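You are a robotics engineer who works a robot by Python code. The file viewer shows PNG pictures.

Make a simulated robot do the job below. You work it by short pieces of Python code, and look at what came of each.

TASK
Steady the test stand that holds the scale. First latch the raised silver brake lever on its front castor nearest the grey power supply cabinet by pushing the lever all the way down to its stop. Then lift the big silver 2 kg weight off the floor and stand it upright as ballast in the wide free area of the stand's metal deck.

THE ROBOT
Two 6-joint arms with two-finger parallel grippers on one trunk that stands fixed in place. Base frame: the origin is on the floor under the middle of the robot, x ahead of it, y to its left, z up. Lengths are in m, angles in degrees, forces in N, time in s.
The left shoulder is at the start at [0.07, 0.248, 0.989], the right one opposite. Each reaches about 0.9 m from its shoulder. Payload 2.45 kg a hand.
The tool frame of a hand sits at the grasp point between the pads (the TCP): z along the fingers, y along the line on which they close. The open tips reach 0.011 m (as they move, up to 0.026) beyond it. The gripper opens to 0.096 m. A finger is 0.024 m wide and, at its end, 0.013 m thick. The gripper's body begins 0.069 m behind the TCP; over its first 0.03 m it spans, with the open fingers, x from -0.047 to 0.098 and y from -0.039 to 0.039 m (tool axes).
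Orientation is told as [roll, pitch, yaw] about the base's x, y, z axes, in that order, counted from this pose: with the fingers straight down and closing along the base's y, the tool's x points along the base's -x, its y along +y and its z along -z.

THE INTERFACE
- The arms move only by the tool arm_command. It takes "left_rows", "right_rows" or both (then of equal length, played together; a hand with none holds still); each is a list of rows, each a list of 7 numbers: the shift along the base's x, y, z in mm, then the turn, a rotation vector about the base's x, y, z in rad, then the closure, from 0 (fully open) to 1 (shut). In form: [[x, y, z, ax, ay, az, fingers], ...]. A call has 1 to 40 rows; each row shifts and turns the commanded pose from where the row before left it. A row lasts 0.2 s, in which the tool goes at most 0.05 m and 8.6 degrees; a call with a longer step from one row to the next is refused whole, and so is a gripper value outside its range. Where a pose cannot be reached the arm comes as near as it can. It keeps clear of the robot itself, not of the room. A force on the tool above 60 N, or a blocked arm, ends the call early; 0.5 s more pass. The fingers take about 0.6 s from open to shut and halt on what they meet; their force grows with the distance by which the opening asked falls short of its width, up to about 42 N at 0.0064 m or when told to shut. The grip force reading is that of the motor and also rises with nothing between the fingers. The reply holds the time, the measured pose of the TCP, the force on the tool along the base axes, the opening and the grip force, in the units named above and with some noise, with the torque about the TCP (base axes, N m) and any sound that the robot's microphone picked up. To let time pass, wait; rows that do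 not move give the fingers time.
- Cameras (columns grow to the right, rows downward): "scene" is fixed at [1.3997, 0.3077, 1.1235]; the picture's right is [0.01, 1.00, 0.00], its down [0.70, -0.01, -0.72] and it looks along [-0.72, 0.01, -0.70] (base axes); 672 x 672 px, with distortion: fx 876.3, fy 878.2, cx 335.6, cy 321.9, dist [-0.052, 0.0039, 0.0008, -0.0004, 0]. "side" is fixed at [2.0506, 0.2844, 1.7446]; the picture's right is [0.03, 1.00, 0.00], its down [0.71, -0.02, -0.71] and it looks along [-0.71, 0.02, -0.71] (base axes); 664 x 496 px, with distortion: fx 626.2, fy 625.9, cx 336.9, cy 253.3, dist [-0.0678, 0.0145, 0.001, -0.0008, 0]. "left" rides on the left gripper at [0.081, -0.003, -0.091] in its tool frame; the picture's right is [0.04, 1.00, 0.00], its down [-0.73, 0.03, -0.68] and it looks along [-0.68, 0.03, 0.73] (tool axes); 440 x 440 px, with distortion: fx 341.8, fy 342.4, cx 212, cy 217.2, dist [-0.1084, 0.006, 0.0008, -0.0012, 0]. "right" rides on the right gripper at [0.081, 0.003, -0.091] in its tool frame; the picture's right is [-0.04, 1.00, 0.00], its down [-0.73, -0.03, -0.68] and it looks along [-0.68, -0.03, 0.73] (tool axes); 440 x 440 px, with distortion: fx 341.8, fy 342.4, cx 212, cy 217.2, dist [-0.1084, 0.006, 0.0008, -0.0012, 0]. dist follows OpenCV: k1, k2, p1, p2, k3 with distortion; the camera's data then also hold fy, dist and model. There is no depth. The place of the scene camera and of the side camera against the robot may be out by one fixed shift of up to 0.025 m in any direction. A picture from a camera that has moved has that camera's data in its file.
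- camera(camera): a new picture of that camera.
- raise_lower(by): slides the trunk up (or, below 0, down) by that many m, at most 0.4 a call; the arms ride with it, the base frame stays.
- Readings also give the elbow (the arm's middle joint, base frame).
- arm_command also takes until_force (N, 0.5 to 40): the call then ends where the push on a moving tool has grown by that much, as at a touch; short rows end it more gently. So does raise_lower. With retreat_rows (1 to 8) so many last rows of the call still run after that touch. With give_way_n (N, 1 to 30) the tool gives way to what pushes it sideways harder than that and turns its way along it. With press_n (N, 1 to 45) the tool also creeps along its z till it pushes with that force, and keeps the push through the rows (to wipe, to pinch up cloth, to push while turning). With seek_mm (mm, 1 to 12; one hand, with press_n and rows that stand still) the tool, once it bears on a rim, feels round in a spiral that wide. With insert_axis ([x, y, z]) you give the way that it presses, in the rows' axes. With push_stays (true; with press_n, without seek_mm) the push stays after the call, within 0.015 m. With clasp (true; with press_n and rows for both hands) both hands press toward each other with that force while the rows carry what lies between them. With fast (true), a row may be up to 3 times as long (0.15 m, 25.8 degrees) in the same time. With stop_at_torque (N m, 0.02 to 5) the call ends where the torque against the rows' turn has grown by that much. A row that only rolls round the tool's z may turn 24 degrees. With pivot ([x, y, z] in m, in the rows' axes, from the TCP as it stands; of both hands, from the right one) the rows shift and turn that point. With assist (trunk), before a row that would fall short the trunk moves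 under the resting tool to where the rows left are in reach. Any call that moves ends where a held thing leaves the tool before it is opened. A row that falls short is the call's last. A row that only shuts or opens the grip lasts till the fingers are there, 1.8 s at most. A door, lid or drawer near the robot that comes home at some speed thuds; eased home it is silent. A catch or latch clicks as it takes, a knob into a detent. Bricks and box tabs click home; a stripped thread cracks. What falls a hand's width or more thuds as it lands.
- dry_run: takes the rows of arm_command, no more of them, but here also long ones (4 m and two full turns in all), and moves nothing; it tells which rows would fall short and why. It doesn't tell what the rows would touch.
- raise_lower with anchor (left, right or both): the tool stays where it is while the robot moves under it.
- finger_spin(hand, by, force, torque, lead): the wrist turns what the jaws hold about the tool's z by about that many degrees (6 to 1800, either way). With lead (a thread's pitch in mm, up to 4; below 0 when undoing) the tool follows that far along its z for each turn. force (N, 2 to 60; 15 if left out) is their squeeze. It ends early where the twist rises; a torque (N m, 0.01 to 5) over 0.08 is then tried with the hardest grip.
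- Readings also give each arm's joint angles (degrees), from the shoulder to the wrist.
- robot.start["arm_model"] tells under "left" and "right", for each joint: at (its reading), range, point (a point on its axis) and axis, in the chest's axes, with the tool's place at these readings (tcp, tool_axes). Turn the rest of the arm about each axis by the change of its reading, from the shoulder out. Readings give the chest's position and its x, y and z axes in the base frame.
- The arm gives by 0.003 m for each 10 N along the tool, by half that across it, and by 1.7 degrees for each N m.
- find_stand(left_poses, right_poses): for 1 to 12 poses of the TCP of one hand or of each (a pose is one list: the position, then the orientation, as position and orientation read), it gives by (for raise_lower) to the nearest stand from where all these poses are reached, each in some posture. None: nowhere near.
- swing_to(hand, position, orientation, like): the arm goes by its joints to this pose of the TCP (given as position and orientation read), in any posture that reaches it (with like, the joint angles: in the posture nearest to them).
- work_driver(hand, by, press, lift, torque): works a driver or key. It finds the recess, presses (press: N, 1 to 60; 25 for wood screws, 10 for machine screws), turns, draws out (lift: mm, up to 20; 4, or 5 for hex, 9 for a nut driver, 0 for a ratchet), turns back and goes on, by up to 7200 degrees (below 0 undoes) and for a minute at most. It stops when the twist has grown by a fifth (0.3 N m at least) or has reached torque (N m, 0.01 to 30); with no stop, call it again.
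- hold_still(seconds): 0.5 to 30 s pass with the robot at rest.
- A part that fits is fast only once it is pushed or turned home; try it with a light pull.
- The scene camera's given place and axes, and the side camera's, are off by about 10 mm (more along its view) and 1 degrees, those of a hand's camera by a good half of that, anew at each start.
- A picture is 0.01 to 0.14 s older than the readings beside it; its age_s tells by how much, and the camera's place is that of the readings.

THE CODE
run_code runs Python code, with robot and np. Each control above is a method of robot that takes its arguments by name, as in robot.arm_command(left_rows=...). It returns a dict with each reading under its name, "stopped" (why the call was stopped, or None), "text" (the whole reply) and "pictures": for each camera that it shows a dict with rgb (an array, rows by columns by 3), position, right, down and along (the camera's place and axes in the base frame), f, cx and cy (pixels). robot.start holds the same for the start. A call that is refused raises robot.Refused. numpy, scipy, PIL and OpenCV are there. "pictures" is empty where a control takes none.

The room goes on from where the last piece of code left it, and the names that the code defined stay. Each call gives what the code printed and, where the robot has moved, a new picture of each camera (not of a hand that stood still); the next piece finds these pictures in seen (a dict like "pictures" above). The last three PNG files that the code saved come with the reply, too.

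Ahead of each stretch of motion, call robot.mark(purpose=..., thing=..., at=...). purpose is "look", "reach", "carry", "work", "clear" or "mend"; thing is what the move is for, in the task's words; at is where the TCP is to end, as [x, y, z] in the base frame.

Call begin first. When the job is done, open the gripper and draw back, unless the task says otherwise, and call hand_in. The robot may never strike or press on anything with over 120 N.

Request:
begin()

```text
The code runs in /workdir/runs/start0.
clock: 0.0
left_position: [0.2828, 0.37, 0.4498]
left_orientation: [-0.1, 0.1, 0.0]
left_ft_force: [-0.2, 0.3, 0.2]
left_wrist_torque: [0.01, 0.0, -0.02]
left_finger_gap: 0.096
left_grip_force: 0.0
left_joint angles: [87.1, 28.3, 0.0, 118.1, -2.7, 30.8, -26.0]
left_elbow: [0.3974, 0.4241, 0.9399]
right_position: [0.6256, 0.0225, 0.4779]
right_orientation: [0.1, 0.0, 0.0]
right_ft_force: [-0.3, -0.5, 0.5]
right_wrist_torque: [-0.01, -0.01, -0.01]
right_finger_gap: 0.096
right_grip_force: 0.0
right_joint angles: [73.2, -23.6, 0.0, 24.0, -8.5, -50.6, 28.0]
right_elbow: [0.3896, -0.0974, 0.8612]
trunk travel left (down, up): [-0.473, 0.367]
chest position: [0.0032, 0.0008, 0.9883]
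chest axes: [[1.0, -0.0002, -0.004], [0.0002, 1.0, -0.0018], [0.004, 0.0018, 1.0]]
at 0 s; pictures: scene, right, left, side
```

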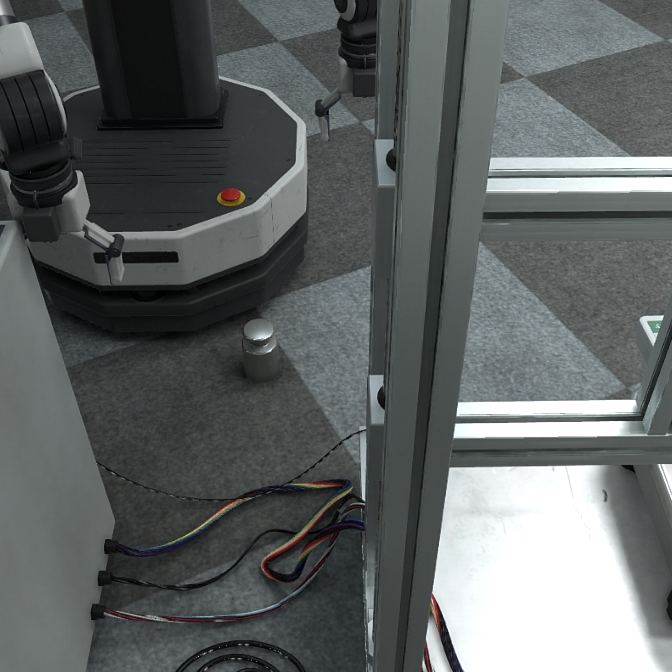

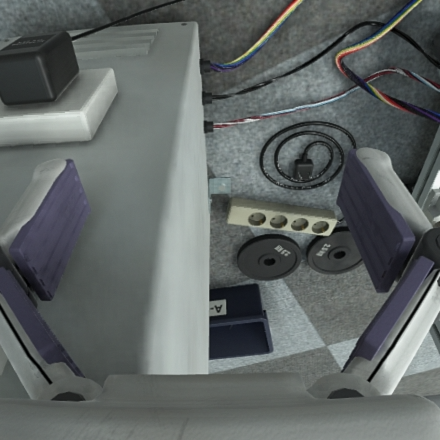

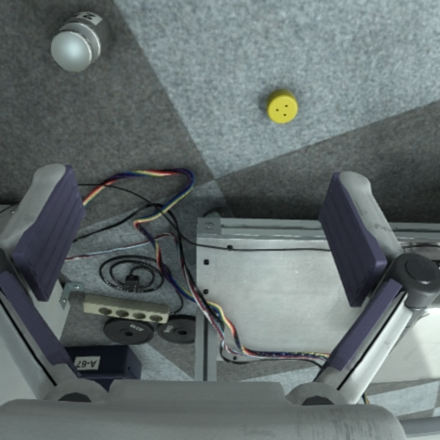

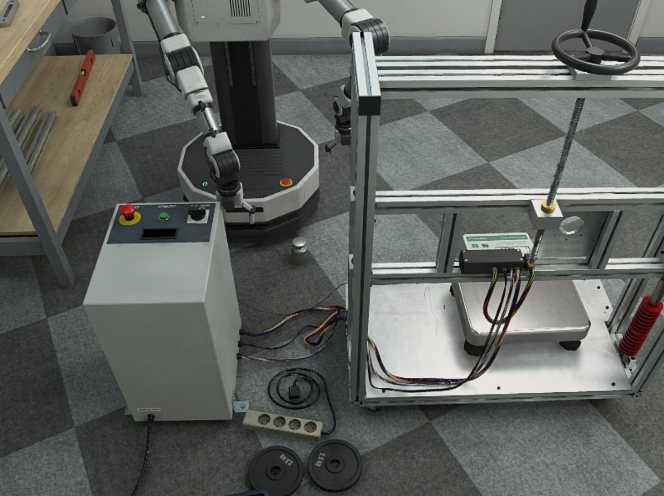

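```python
import cv2, json
from PIL import Image
S=robot.start
print(S.keys())
P=S['pictures']
for k,p in P.items():
    print(k,{a:(np.round(b,4).tolist() if isinstance(b,(list,np.ndarray)) else b) for a,b in p.items() if a!='rgb'})
print(S['arm_model'])
def crop(p,box,scale,name,gamma=1.0):
    im=p['rgb'] if isinstance(p,dict) else p
    x0,y0,x1,y1=box
    c=np.asarray(im)[y0:y1,x0:x1].astype(np.uint8)
    c=cv2.resize(c,None,fx=scale,fy=scale,interpolation=cv2.INTER_CUBIC)
    if gamma!=1: c=(255*(c/255.)**gamma).astype(np.uint8)
    Image.fromarray(c).save(name)
crop(P['left'],(140,150,320,330),5,'a.png',0.7)
crop(P['side'],(220,180,664,496),2.4,'b.png',0.8)
crop(P['scene'],(200,280,480,560),3.5,'c.png',0.8)
```

```text
dict_keys(['stopped', 'text', 'clock', 'left_position', 'left_orientation', 'left_ft_force', 'left_wrist_torque', 'left_finger_gap', 'left_grip_force', 'left_joint angles', 'left_elbow', 'right_position', 'right_orientation', 'right_ft_force', 'right_wrist_torque', 'right_finger_gap', 'right_grip_force', 'right_joint angles', 'right_elbow', 'trunk travel left (down, up)', 'chest position', 'chest axes', 'pictures', 'arm_model'])
scene {'position': [1.3997, 0.3077, 1.1235], 'right': [0.0103, 0.9999, 0.0], 'down': [0.6968, -0.0072, -0.7172], 'along': [-0.7172, 0.0074, -0.6968], 'f': 876.3, 'cx': 335.6, 'cy': 321.9, 'fy': 878.2, 'dist': [-0.052, 0.0039, 0.0008, -0.0004, 0.0], 'model': 'radial', 'age_s': 0.024}
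right {'position': [0.5443, 0.0264, 0.5682], 'right': [0.0385, 0.9992, 0.0009], 'down': [0.7355, -0.0289, 0.6769], 'along': [0.6764, -0.0254, -0.7361], 'f': 341.8, 'cx': 212.0, 'cy': 217.2, 'fy': 342.4, 'dist': [-0.1084, 0.006, 0.0008, -0.0012, 0.0], 'model': 'radial', 'age_s': 0.027}
left {'position': [0.2006, 0.3685, 0.5376], 'right': [-0.039, 0.9992, 0.0007], 'down': [0.7351, 0.0283, 0.6774], 'along': [0.6769, 0.027, -0.7356], 'f': 341.8, 'cx': 212.0, 'cy': 217.2, 'fy': 342.4, 'dist': [-0.1084, 0.006, 0.0008, -0.0012, 0.0], 'model': 'radial', 'age_s': 0.042}
side {'position': [2.0506, 0.2844, 1.7446], 'right': [0.0296, 0.9996, 0.0], 'down': [0.7069, -0.0209, -0.707], 'along': [-0.7067, 0.0209, -0.7072], 'f': 626.2, 'cx': 336.9, 'cy': 253.3, 'fy': 625.9, 'dist': [-0.0678, 0.0145, 0.001, -0.0008, 0.0], 'model': 'radial', 'age_s': 0.04}
{'left': {'at': [87.13, 28.34, 0.0, 118.08, -2.74, 30.81, -25.96], 'range': [[-66.0, 170.0], [-23.0, 147.0], [0.0, 0.0], [2.0, 144.0], [-164.0, 164.0], [-115.0, 115.0], [-172.0, 172.0]], 'point': [[0.0661, 0.1742, 0.0008], [0.0661, 0.2465, 0.001], [0.1652, 0.3, -0.0035], [0.395, 0.425, -0.0449], [0.3731, 0.4159, -0.1465], [0.2769, 0.3689, -0.329], [0.2773, 0.369, -0.384]], 'axis': [[0.0, -1.0, -0.0018], [0.0461, -0.0018, 0.9989], [0.0, 0.0, 0.0], [-0.4742, 0.8801, 0.0234], [0.4545, 0.2219, 0.8627], [0.4376, -0.8992, 0.0008], [-0.0069, -0.0025, 1.0]], 'slides': [False, False, False, False, False, False, False], 'tcp': [0.2784, 0.3694, -0.5356], 'tool_axes': [[-1.0, 0.0002, -0.0069], [0.0002, 1.0, 0.0025], [0.0069, 0.0025, -1.0]]}, 'right': {'at': [73.18, -23.57, 0.0, 24.02, -8.5, -50.56, 28.0], 'range': [[-66.0, 170.0], [-23.0, 147.0], [0.0, 0.0], [2.0, 144.0], [-164.0, 164.0], [-115.0, 115.0], [-172.0, 172.0]], 'point': [[0.0661, -0.1777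, 0.0002], [0.0661, -0.25, 0.0001], [0.1651, -0.2048, -0.0294], [0.3873, -0.0995, -0.1277], [0.4748, -0.058, -0.1665], [0.6199, 0.0196, -0.2995], [0.6203, 0.0198, -0.3545]], 'axis': [[0.0, -1.0, -0.0018], [-0.2856, 0.0017, -0.9583], [0.0, 0.0, 0.0], [-0.3833, 0.9163, 0.1159], [0.686, 0.3664, -0.6286], [0.4705, -0.8824, -0.0009], [0.0072, 0.0049, -1.0]], 'slides': [False, False, False, False, False, False, False], 'tcp': [0.6214, 0.0206, -0.5061], 'tool_axes': [[-1.0, -0.0011, -0.0072], [-0.0011, 1.0, 0.0049], [0.0072, 0.0049, -1.0]]}}
at 0 s; pictures: a.png, b.png, c.png
```

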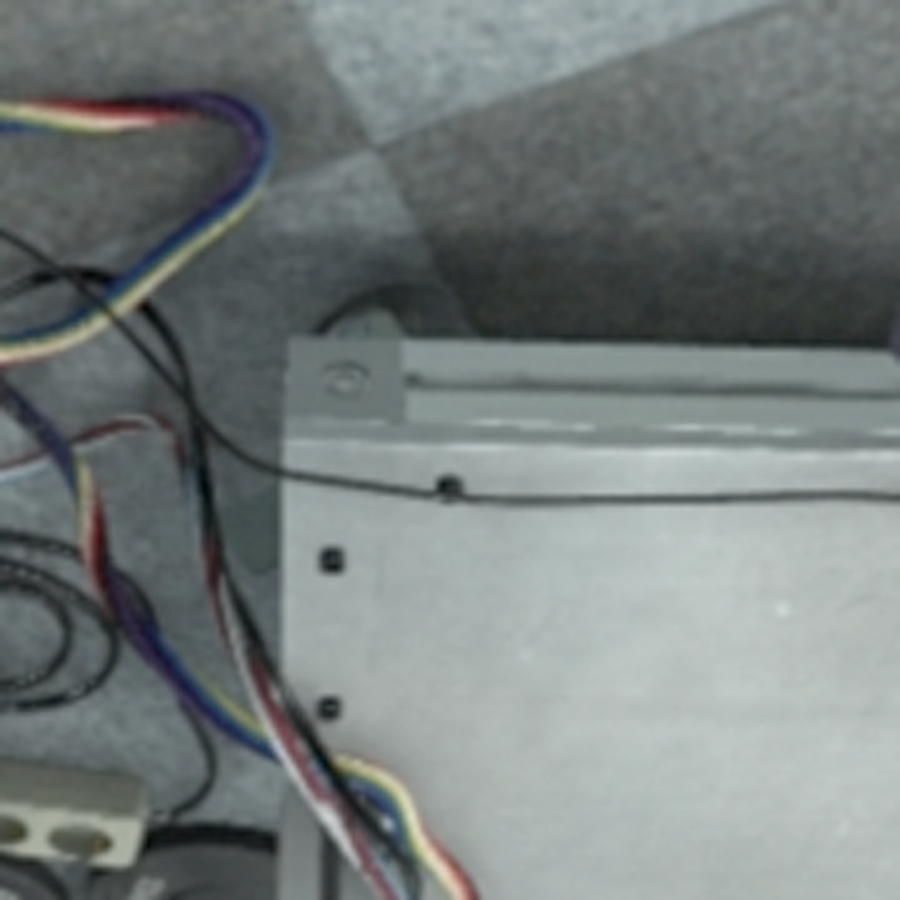

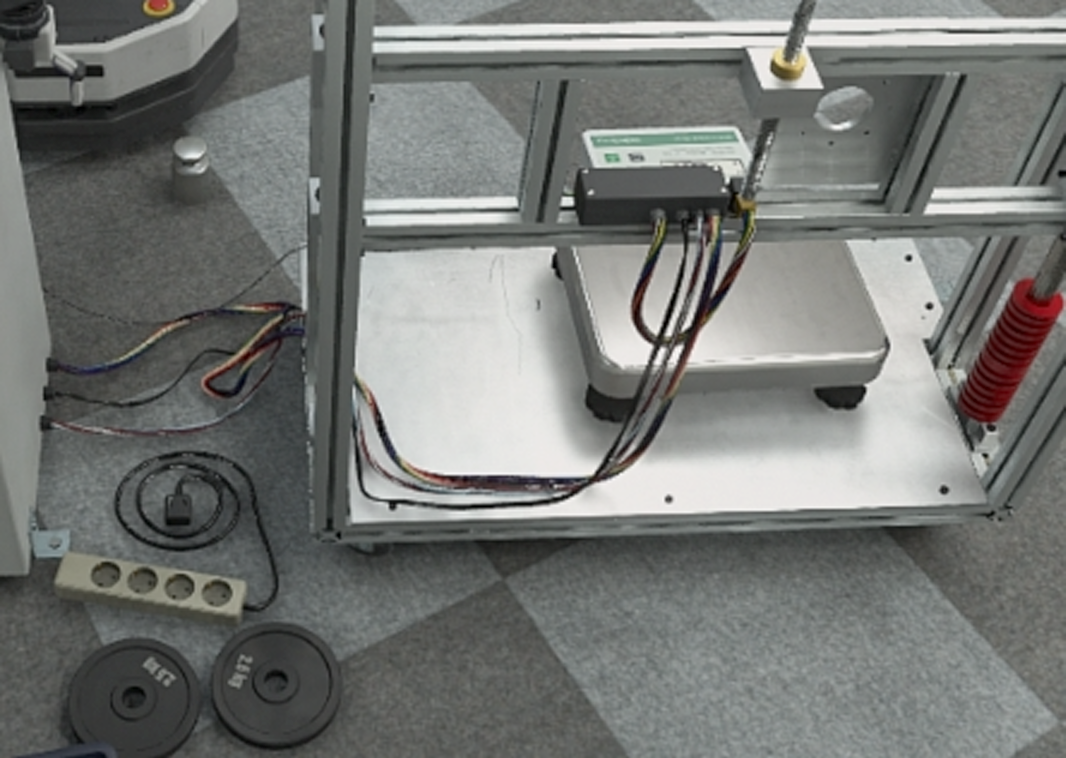

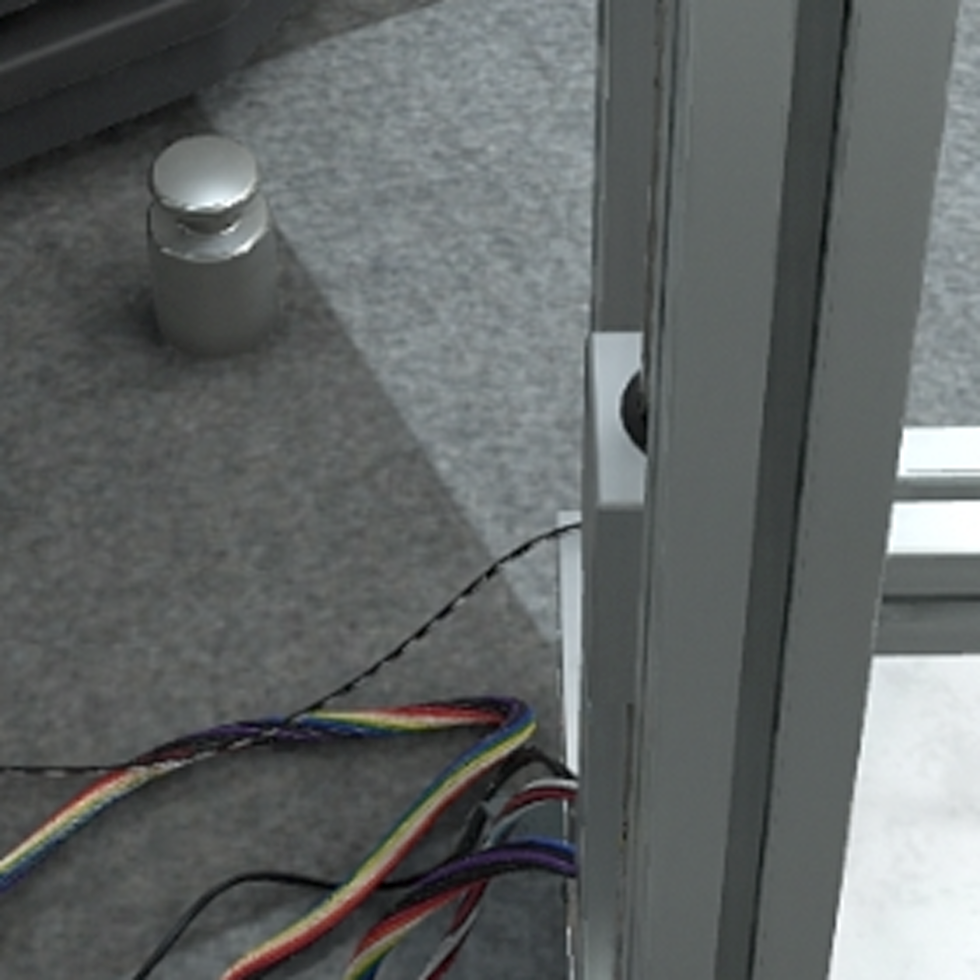

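```python
def Kd(p):
    return np.array([[p['f'],0,p['cx']],[0,p.get('fy',p['f']),p['cy']],[0,0,1.]]),np.array(p.get('dist',[0]*5),float)
def Rm(p): return np.array([p['right'],p['down'],p['along']],float)
def ray(p,u,v):
    K,d=Kd(p)
    x=cv2.undistortPoints(np.array([[[u,v]]],float),K,d)[0,0]
    r=Rm(p).T@np.array([x[0],x[1],1.]); return np.array(p['position'],float),r/np.linalg.norm(r)
def onz(p,u,v,z):
    o,r=ray(p,u,v); return o+r*(z-o[2])/r[2]
def proj(p,X):
    K,d=Kd(p); X=np.atleast_2d(np.array(X,float))
    c=(Rm(p)@(X-np.array(p['position'])).T).T
    return cv2.projectPoints(c,np.zeros(3),np.zeros(3),K,d)[0][:,0]
def tri(*obs):
    A=np.zeros((3,3));b=np.zeros(3);rs=[]
    for p,u,v in obs:
        o,r=ray(p,u,v);M=np.eye(3)-np.outer(r,r);A+=M;b+=M@o;rs.append((o,M))
    X=np.linalg.solve(A,b)
    return np.round(X,4),[round(float(np.linalg.norm(M@(X-o))),4) for o,M in rs]
print('weight top',tri((P['left'],72,50),(P['scene'],258.3,329),(P['side'],299,242)))
print('corner',tri((P['left'],197,235),(P['scene'],360,426)))
print('floor x left',onz(P['left'],215,180,0),'yellow',onz(P['left'],283,107,0.02))
for z in (0.1,0.12,0.14,0.16): print(z,onz(P['left'],197,235,z),onz(P['scene'],360,426,z))
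ims=[robot.camera(camera='left')['pictures']['left'] for i in range(6)]
avg=np.mean([i['rgb'].astype(float) for i in ims],0)
crop(avg[::-1,::-1],(0,0,440,440),2.4,'a.png',0.8)
crop(avg[::-1,::-1],(180,160,290,270),9,'b.png',0.6)
crop(avg[::-1,::-1],(320,350,410,440),9,'c.png',0.8)
```

```text
weight top (array([0.3338, 0.1903, 0.0814]), [0.0027, 0.0071, 0.0074])
corner (array([0.6043, 0.3553, 0.1429]), [0.0045, 0.0045])
floor x left [0.59688258 0.39023362 0.        ] yellow [0.43186977 0.49238003 0.02      ]
0.1 [0.64846457 0.35888662 0.1       ] [0.56939652 0.35274532 0.1       ]
0.12 [0.62799544 0.35932599 0.12      ] [0.5856213 0.3518651 0.12     ]
0.14 [0.60752631 0.35976536 0.14      ] [0.60184609 0.35098488 0.14      ]
0.16 [0.58705718 0.36020472 0.16      ] [0.61807088 0.35010466 0.16      ]
at 0 s; pictures: a.png, b.png, c.png
```

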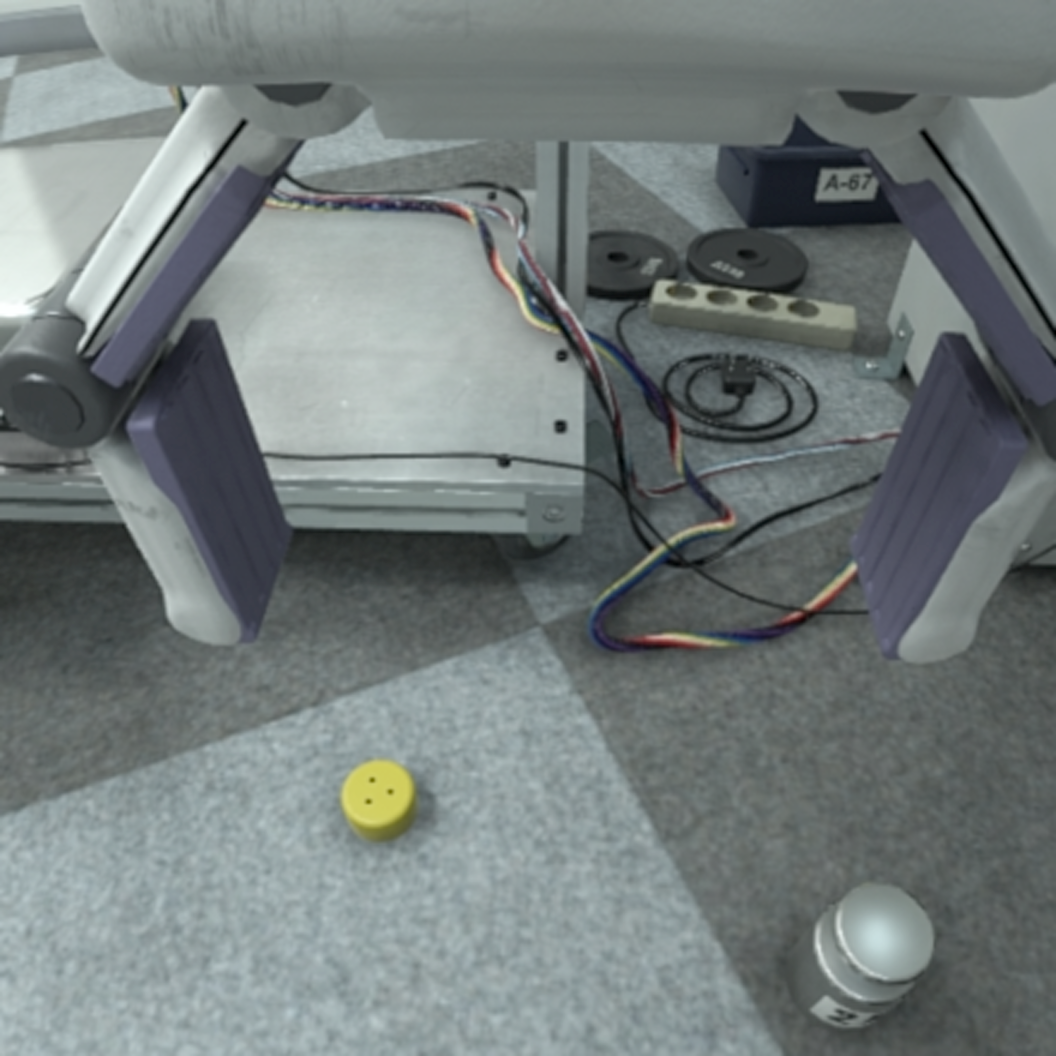

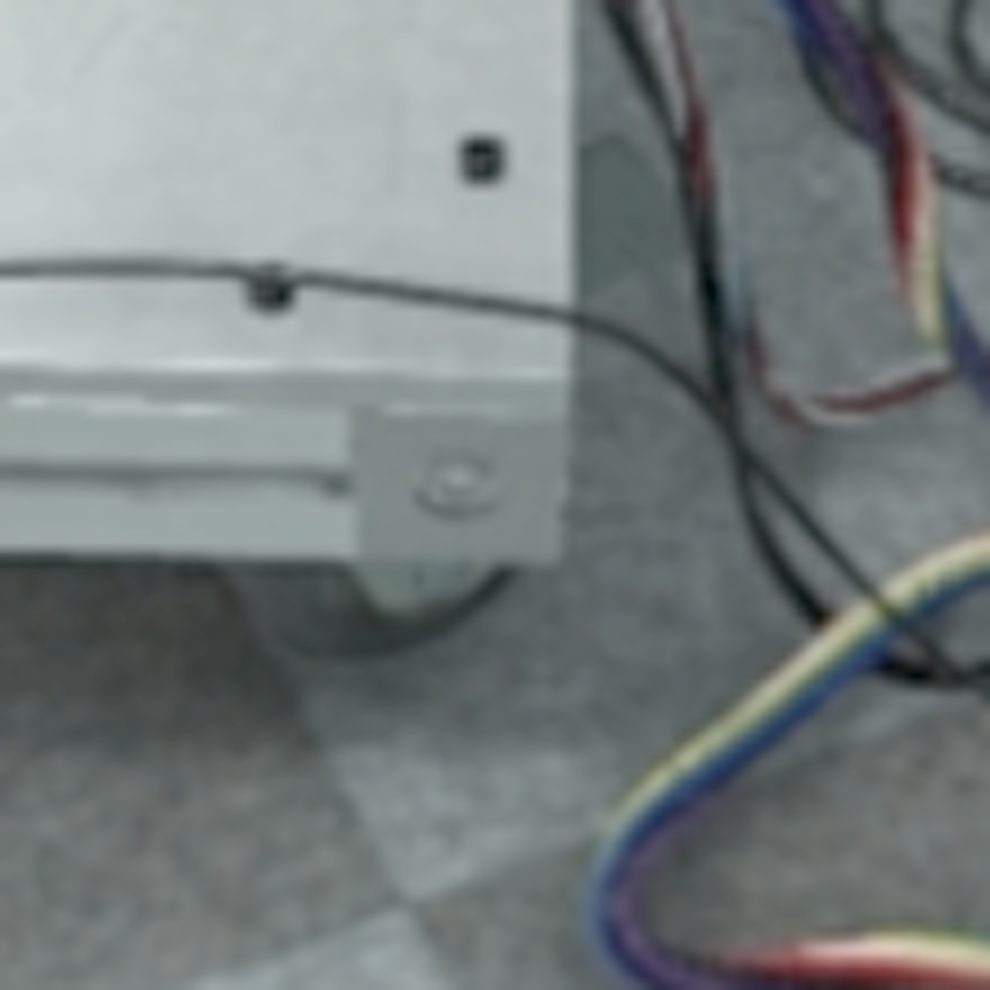

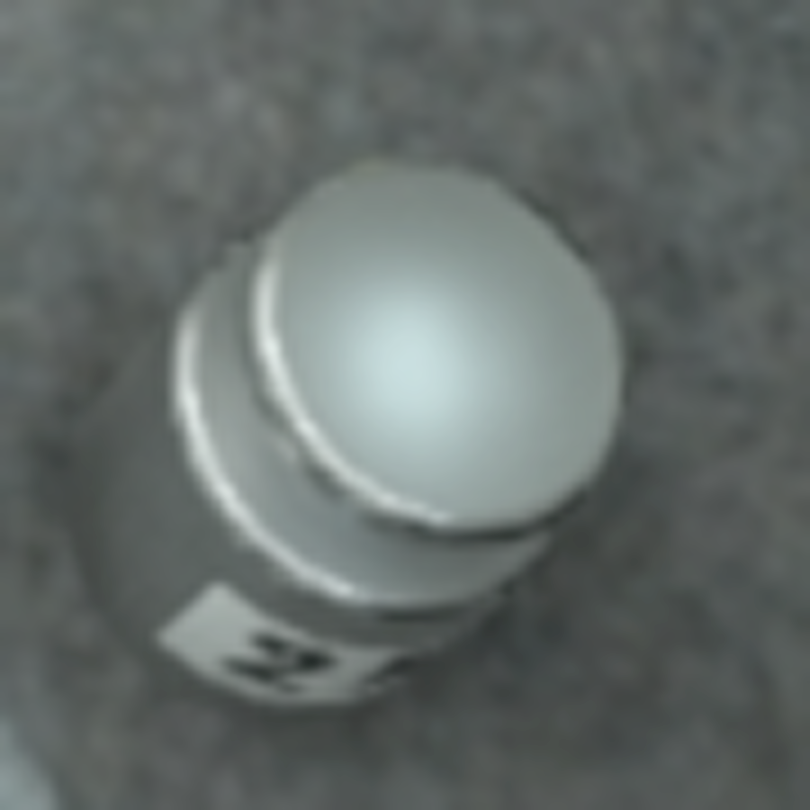

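```python
def avgpic(cam,n=6):
    ims=[robot.camera(camera=cam)['pictures'][cam] for i in range(n)]
    p=dict(ims[-1]); p['rgb']=np.mean([i['rgb'].astype(float) for i in ims],0)
    for k in ('position','right','down','along'): p[k]=np.mean([i[k] for i in ims],0)
    return p
A={c:avgpic(c) for c in ('scene','side','right','left')}
crop(A['scene'],(290,440,400,550),9,'a.png',0.6)
crop(A['side'],(300,275,370,345),14,'b.png',0.6)
crop(A['right']['rgb'][::-1,::-1],(0,0,440,440),2.4,'c.png',0.7)
for z in (0.04,0.06,0.08,0.1): 
    X=onz(P['left'],190,260,z);print(X,proj(P['scene'],X),proj(P['side'],X),proj(P['right'],X))
```

```text
[0.79042608 0.34261043 0.04      ] [[356.527854   580.40490473]] [[343.11722534 346.6448005 ]] [[404.34506081 107.13699646]]
[0.76671924 0.34365101 0.06      ] [[357.0762691  557.31281307]] [[343.21394602 337.34181228]] [[414.46356462  98.94684351]]
[0.7430124  0.34469159 0.08      ] [[357.62058145 534.29149518]] [[343.31006133 328.05546769]] [[425.56914935  89.93060416]]
[0.71930557 0.34573217 0.1       ] [[358.16071201 511.34555987]] [[343.40556582 318.78653514]] [[437.77902394  79.98222947]]
at 0 s; pictures: a.png, b.png, c.png
```

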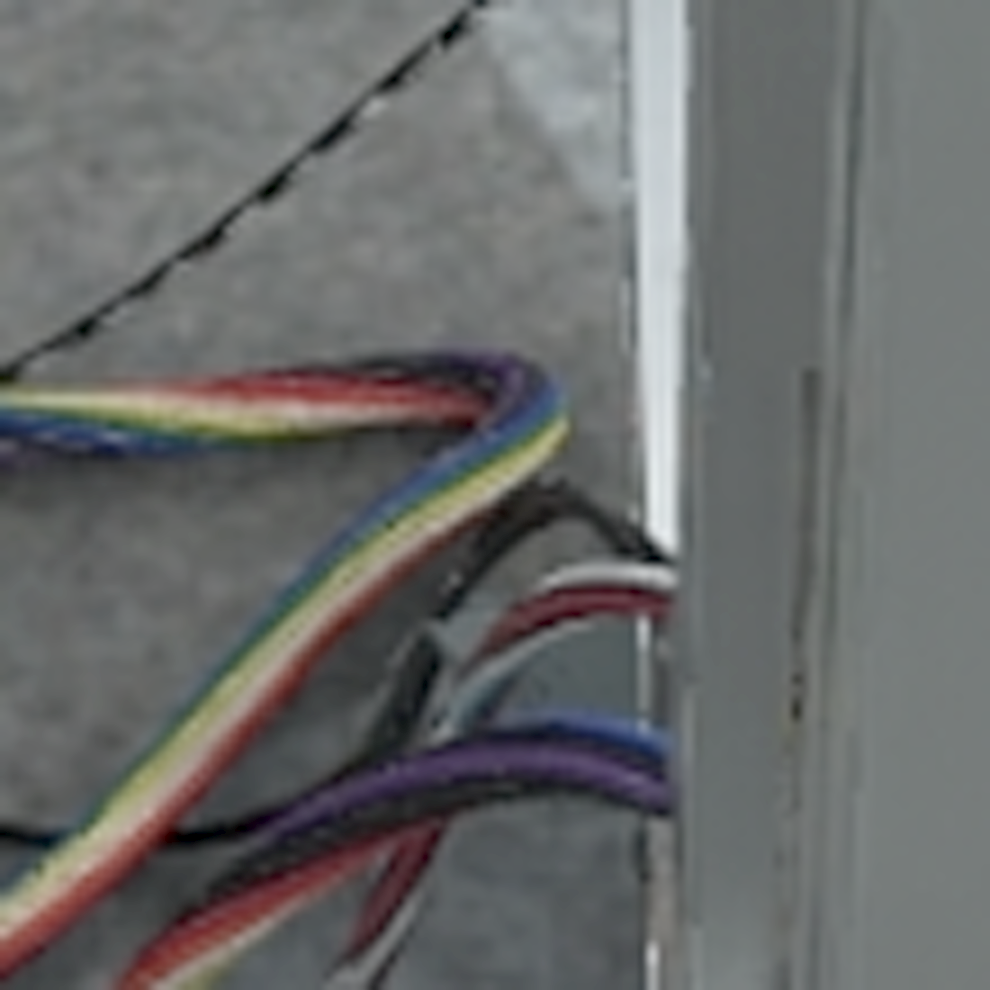

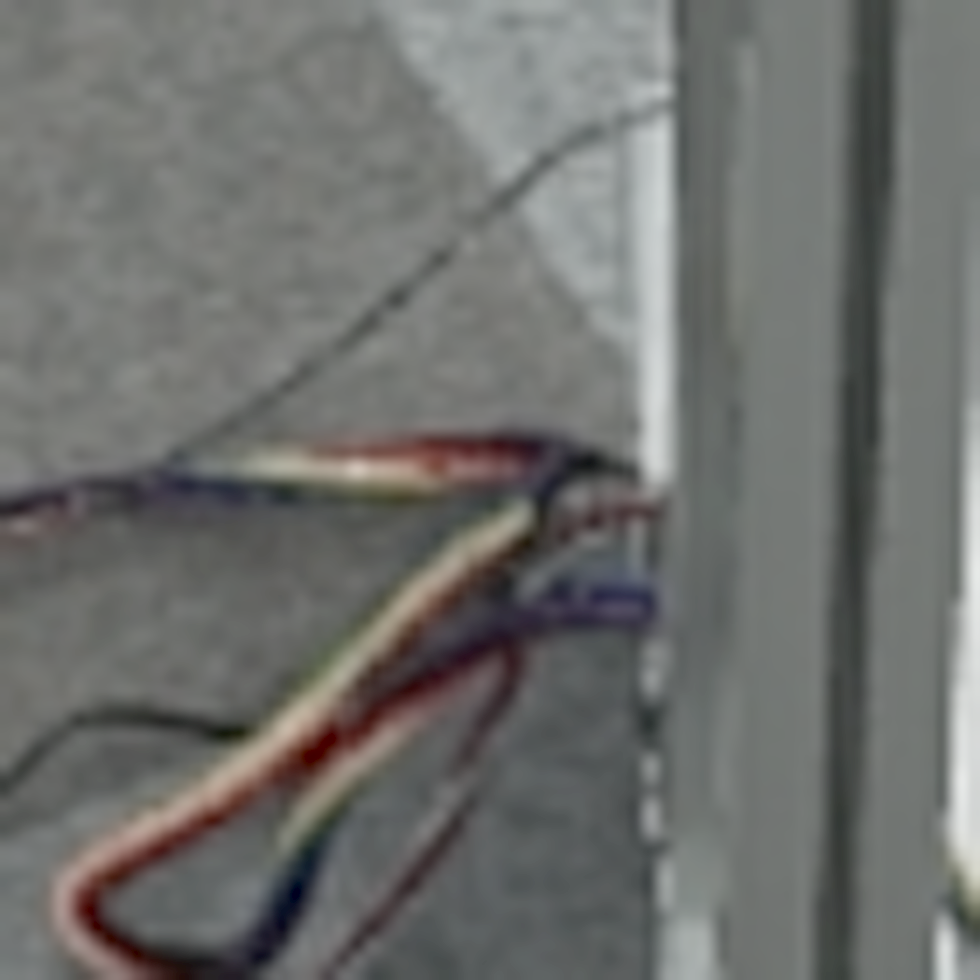

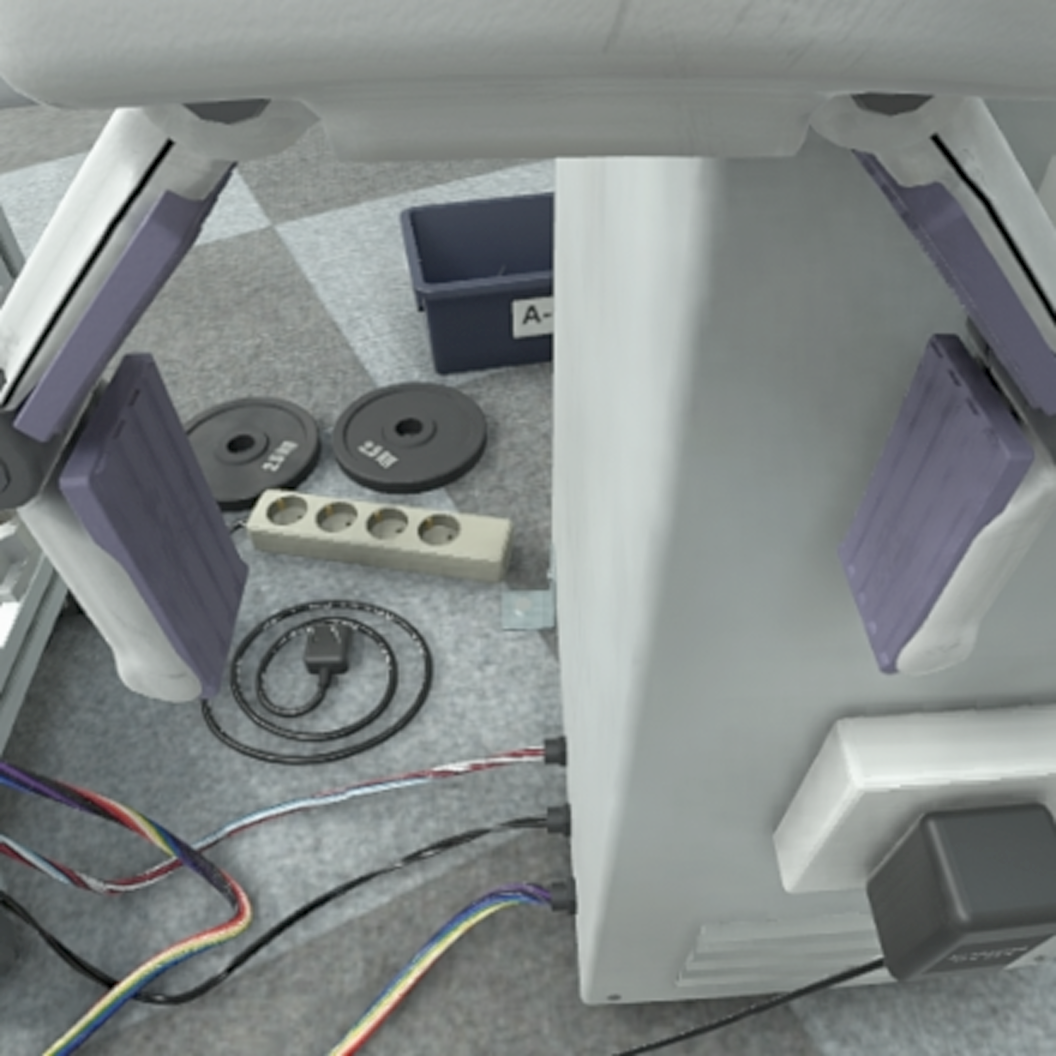

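```python
def gcrop(p,box,scale,name,gamma=0.7,step=10,pts=None,flip=False):
    im=p['rgb'] if isinstance(p,dict) else p
    x0,y0,x1,y1=box
    c=np.asarray(im,float)[y0:y1,x0:x1]
    c=np.clip(cv2.resize(c,None,fx=scale,fy=scale,interpolation=cv2.INTER_CUBIC),0,255)
    c=np.ascontiguousarray((255*(c/255.)**gamma).astype(np.uint8))
    H,W=c.shape[:2]
    if flip: c=np.ascontiguousarray(c[::-1,::-1])
    fx=lambda u:int(round((u-x0+.5)*scale)) if not flip else W-1-int(round((u-x0+.5)*scale))
    fy=lambda v:int(round((v-y0+.5)*scale)) if not flip else H-1-int(round((v-y0+.5)*scale))
    us=range((x0+step-1)//step*step,x1,step);vs=range((y0+step-1)//step*step,y1,step)
    for u in us:
        cv2.putText(c,str(u),(fx(u)-12,12),0,0.4,(255,255,0),1)
        for v in vs: cv2.circle(c,(fx(u),fy(v)),1,(255,255,0),-1)
    for v in vs: cv2.putText(c,str(v),(0,fy(v)+4),0,0.4,(255,255,0),1)
    if pts is not None:
        for u,v in pts: cv2.circle(c,(fx(u),fy(v)),3,(255,0,255),1)
    Image.fromarray(c).save(name)
gcrop(A['left'],(60,150,260,370),5,'a.png')
gcrop(A['scene'],(80,400,380,660),3.6,'b.png',step=20)
gcrop(A['right'],(280,0,440,140),6.5,'c.png')
```

```text
at 0 s; pictures: a.png, b.png, c.png
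```

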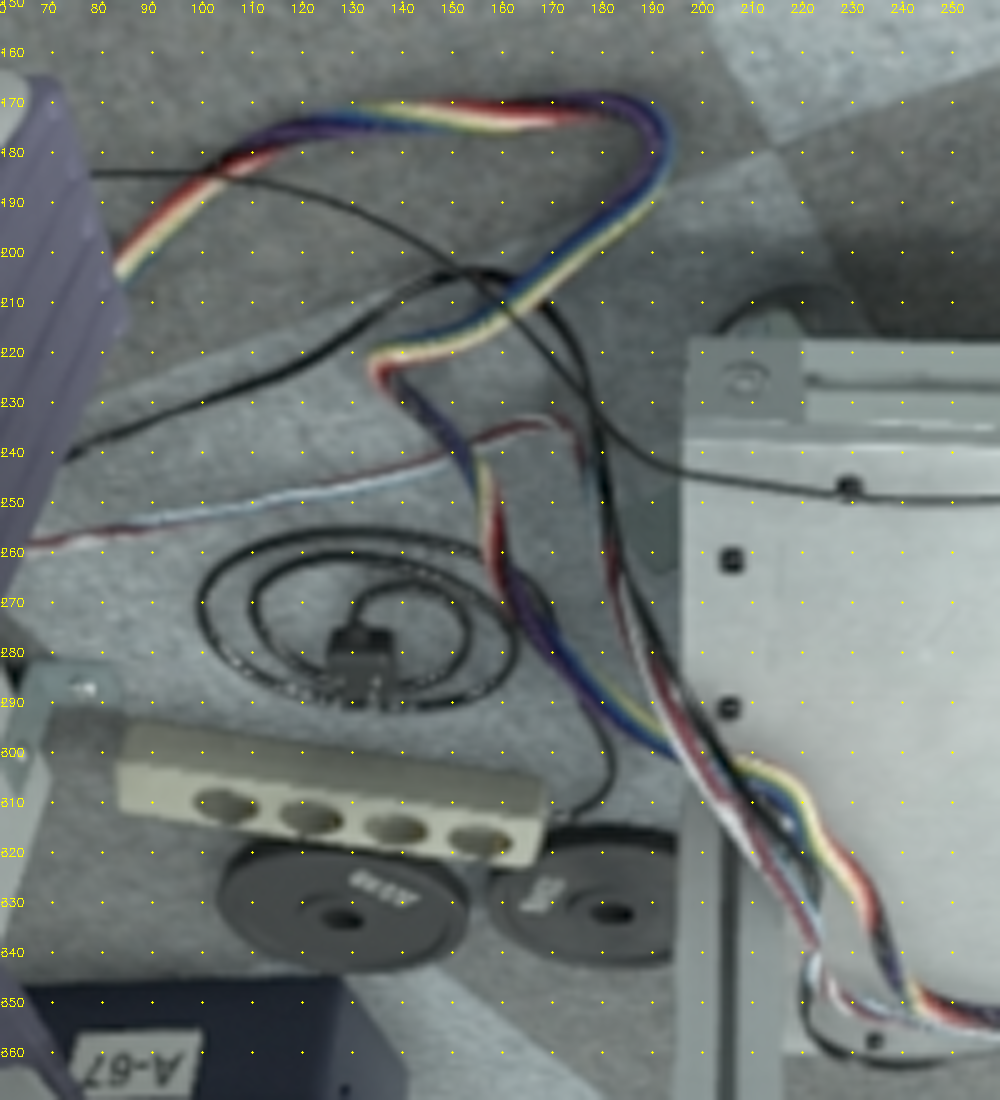

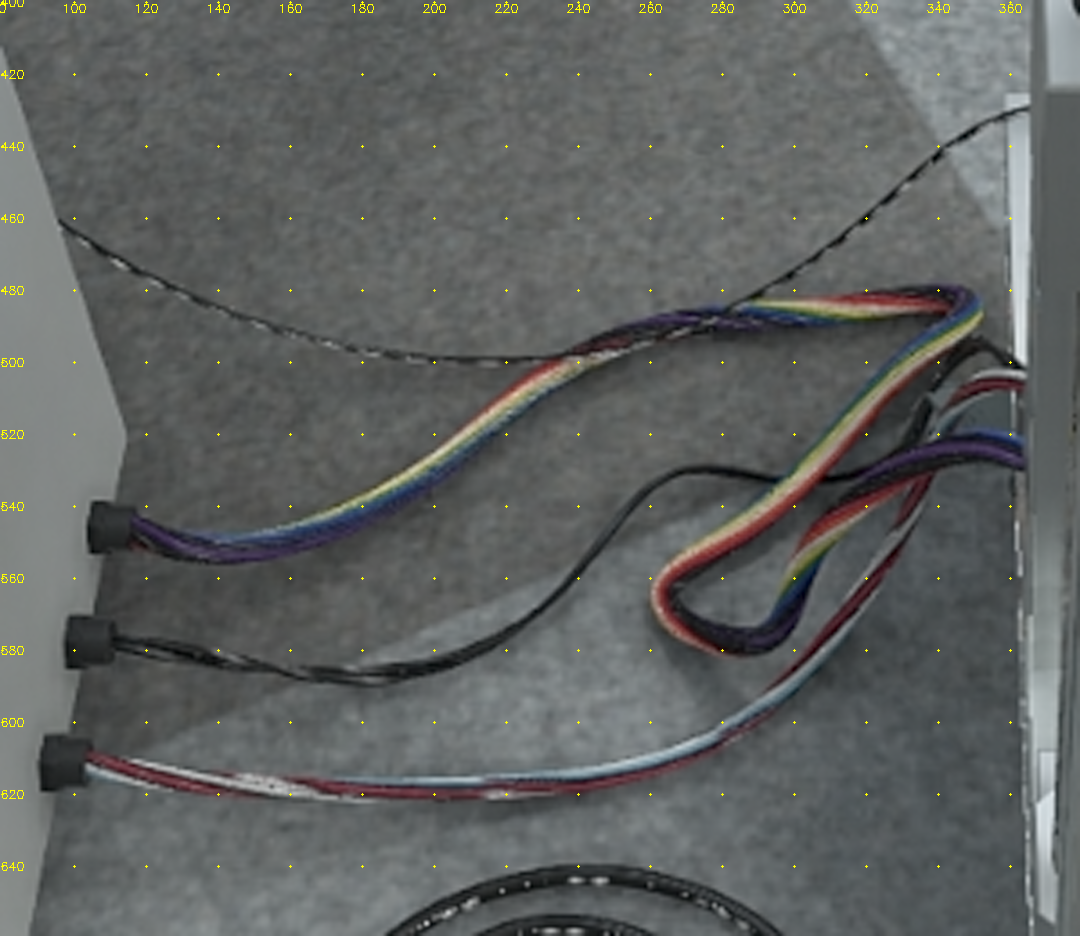

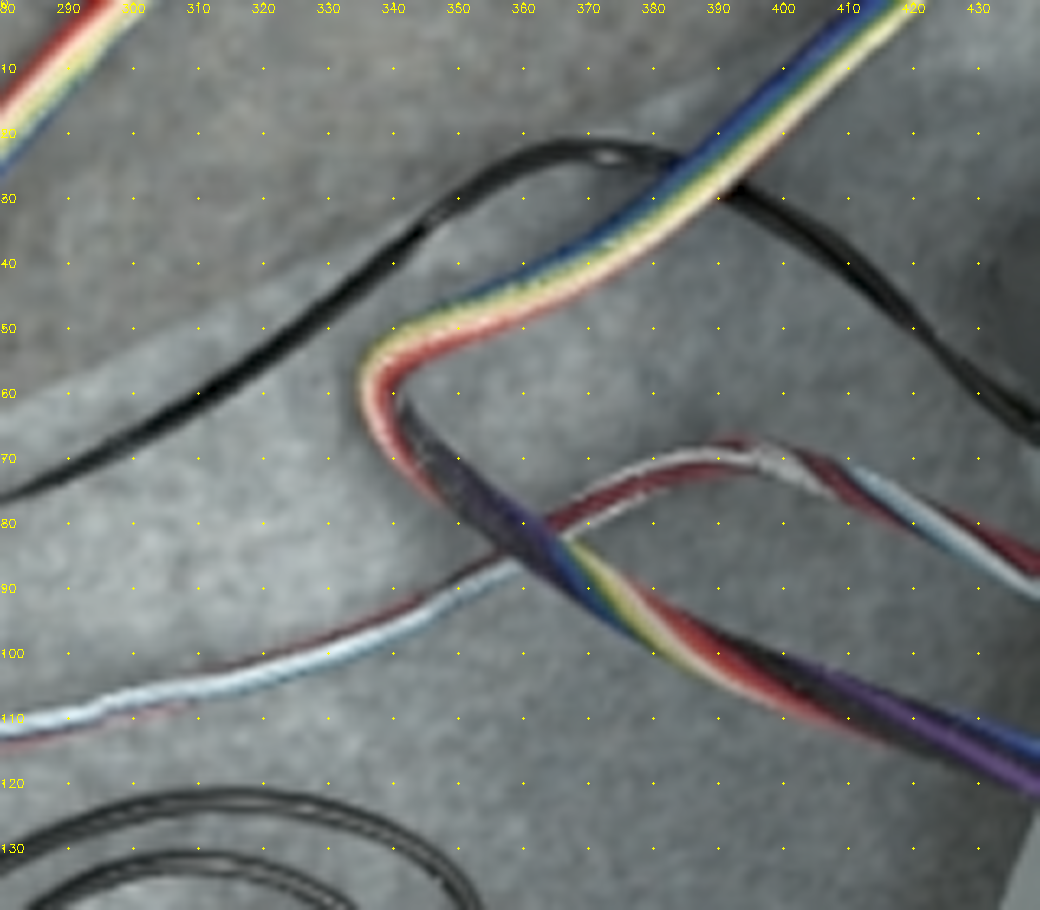

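```python
gcrop(A['side'],(220,300,420,496),5,'a.png')
gcrop(A['right'],(180,40,380,300),4,'b.png')
gcrop(A['side'],(220,200,380,360),6,'c.png')
```

```text
at 0 s; pictures: a.png, b.png, c.png
```

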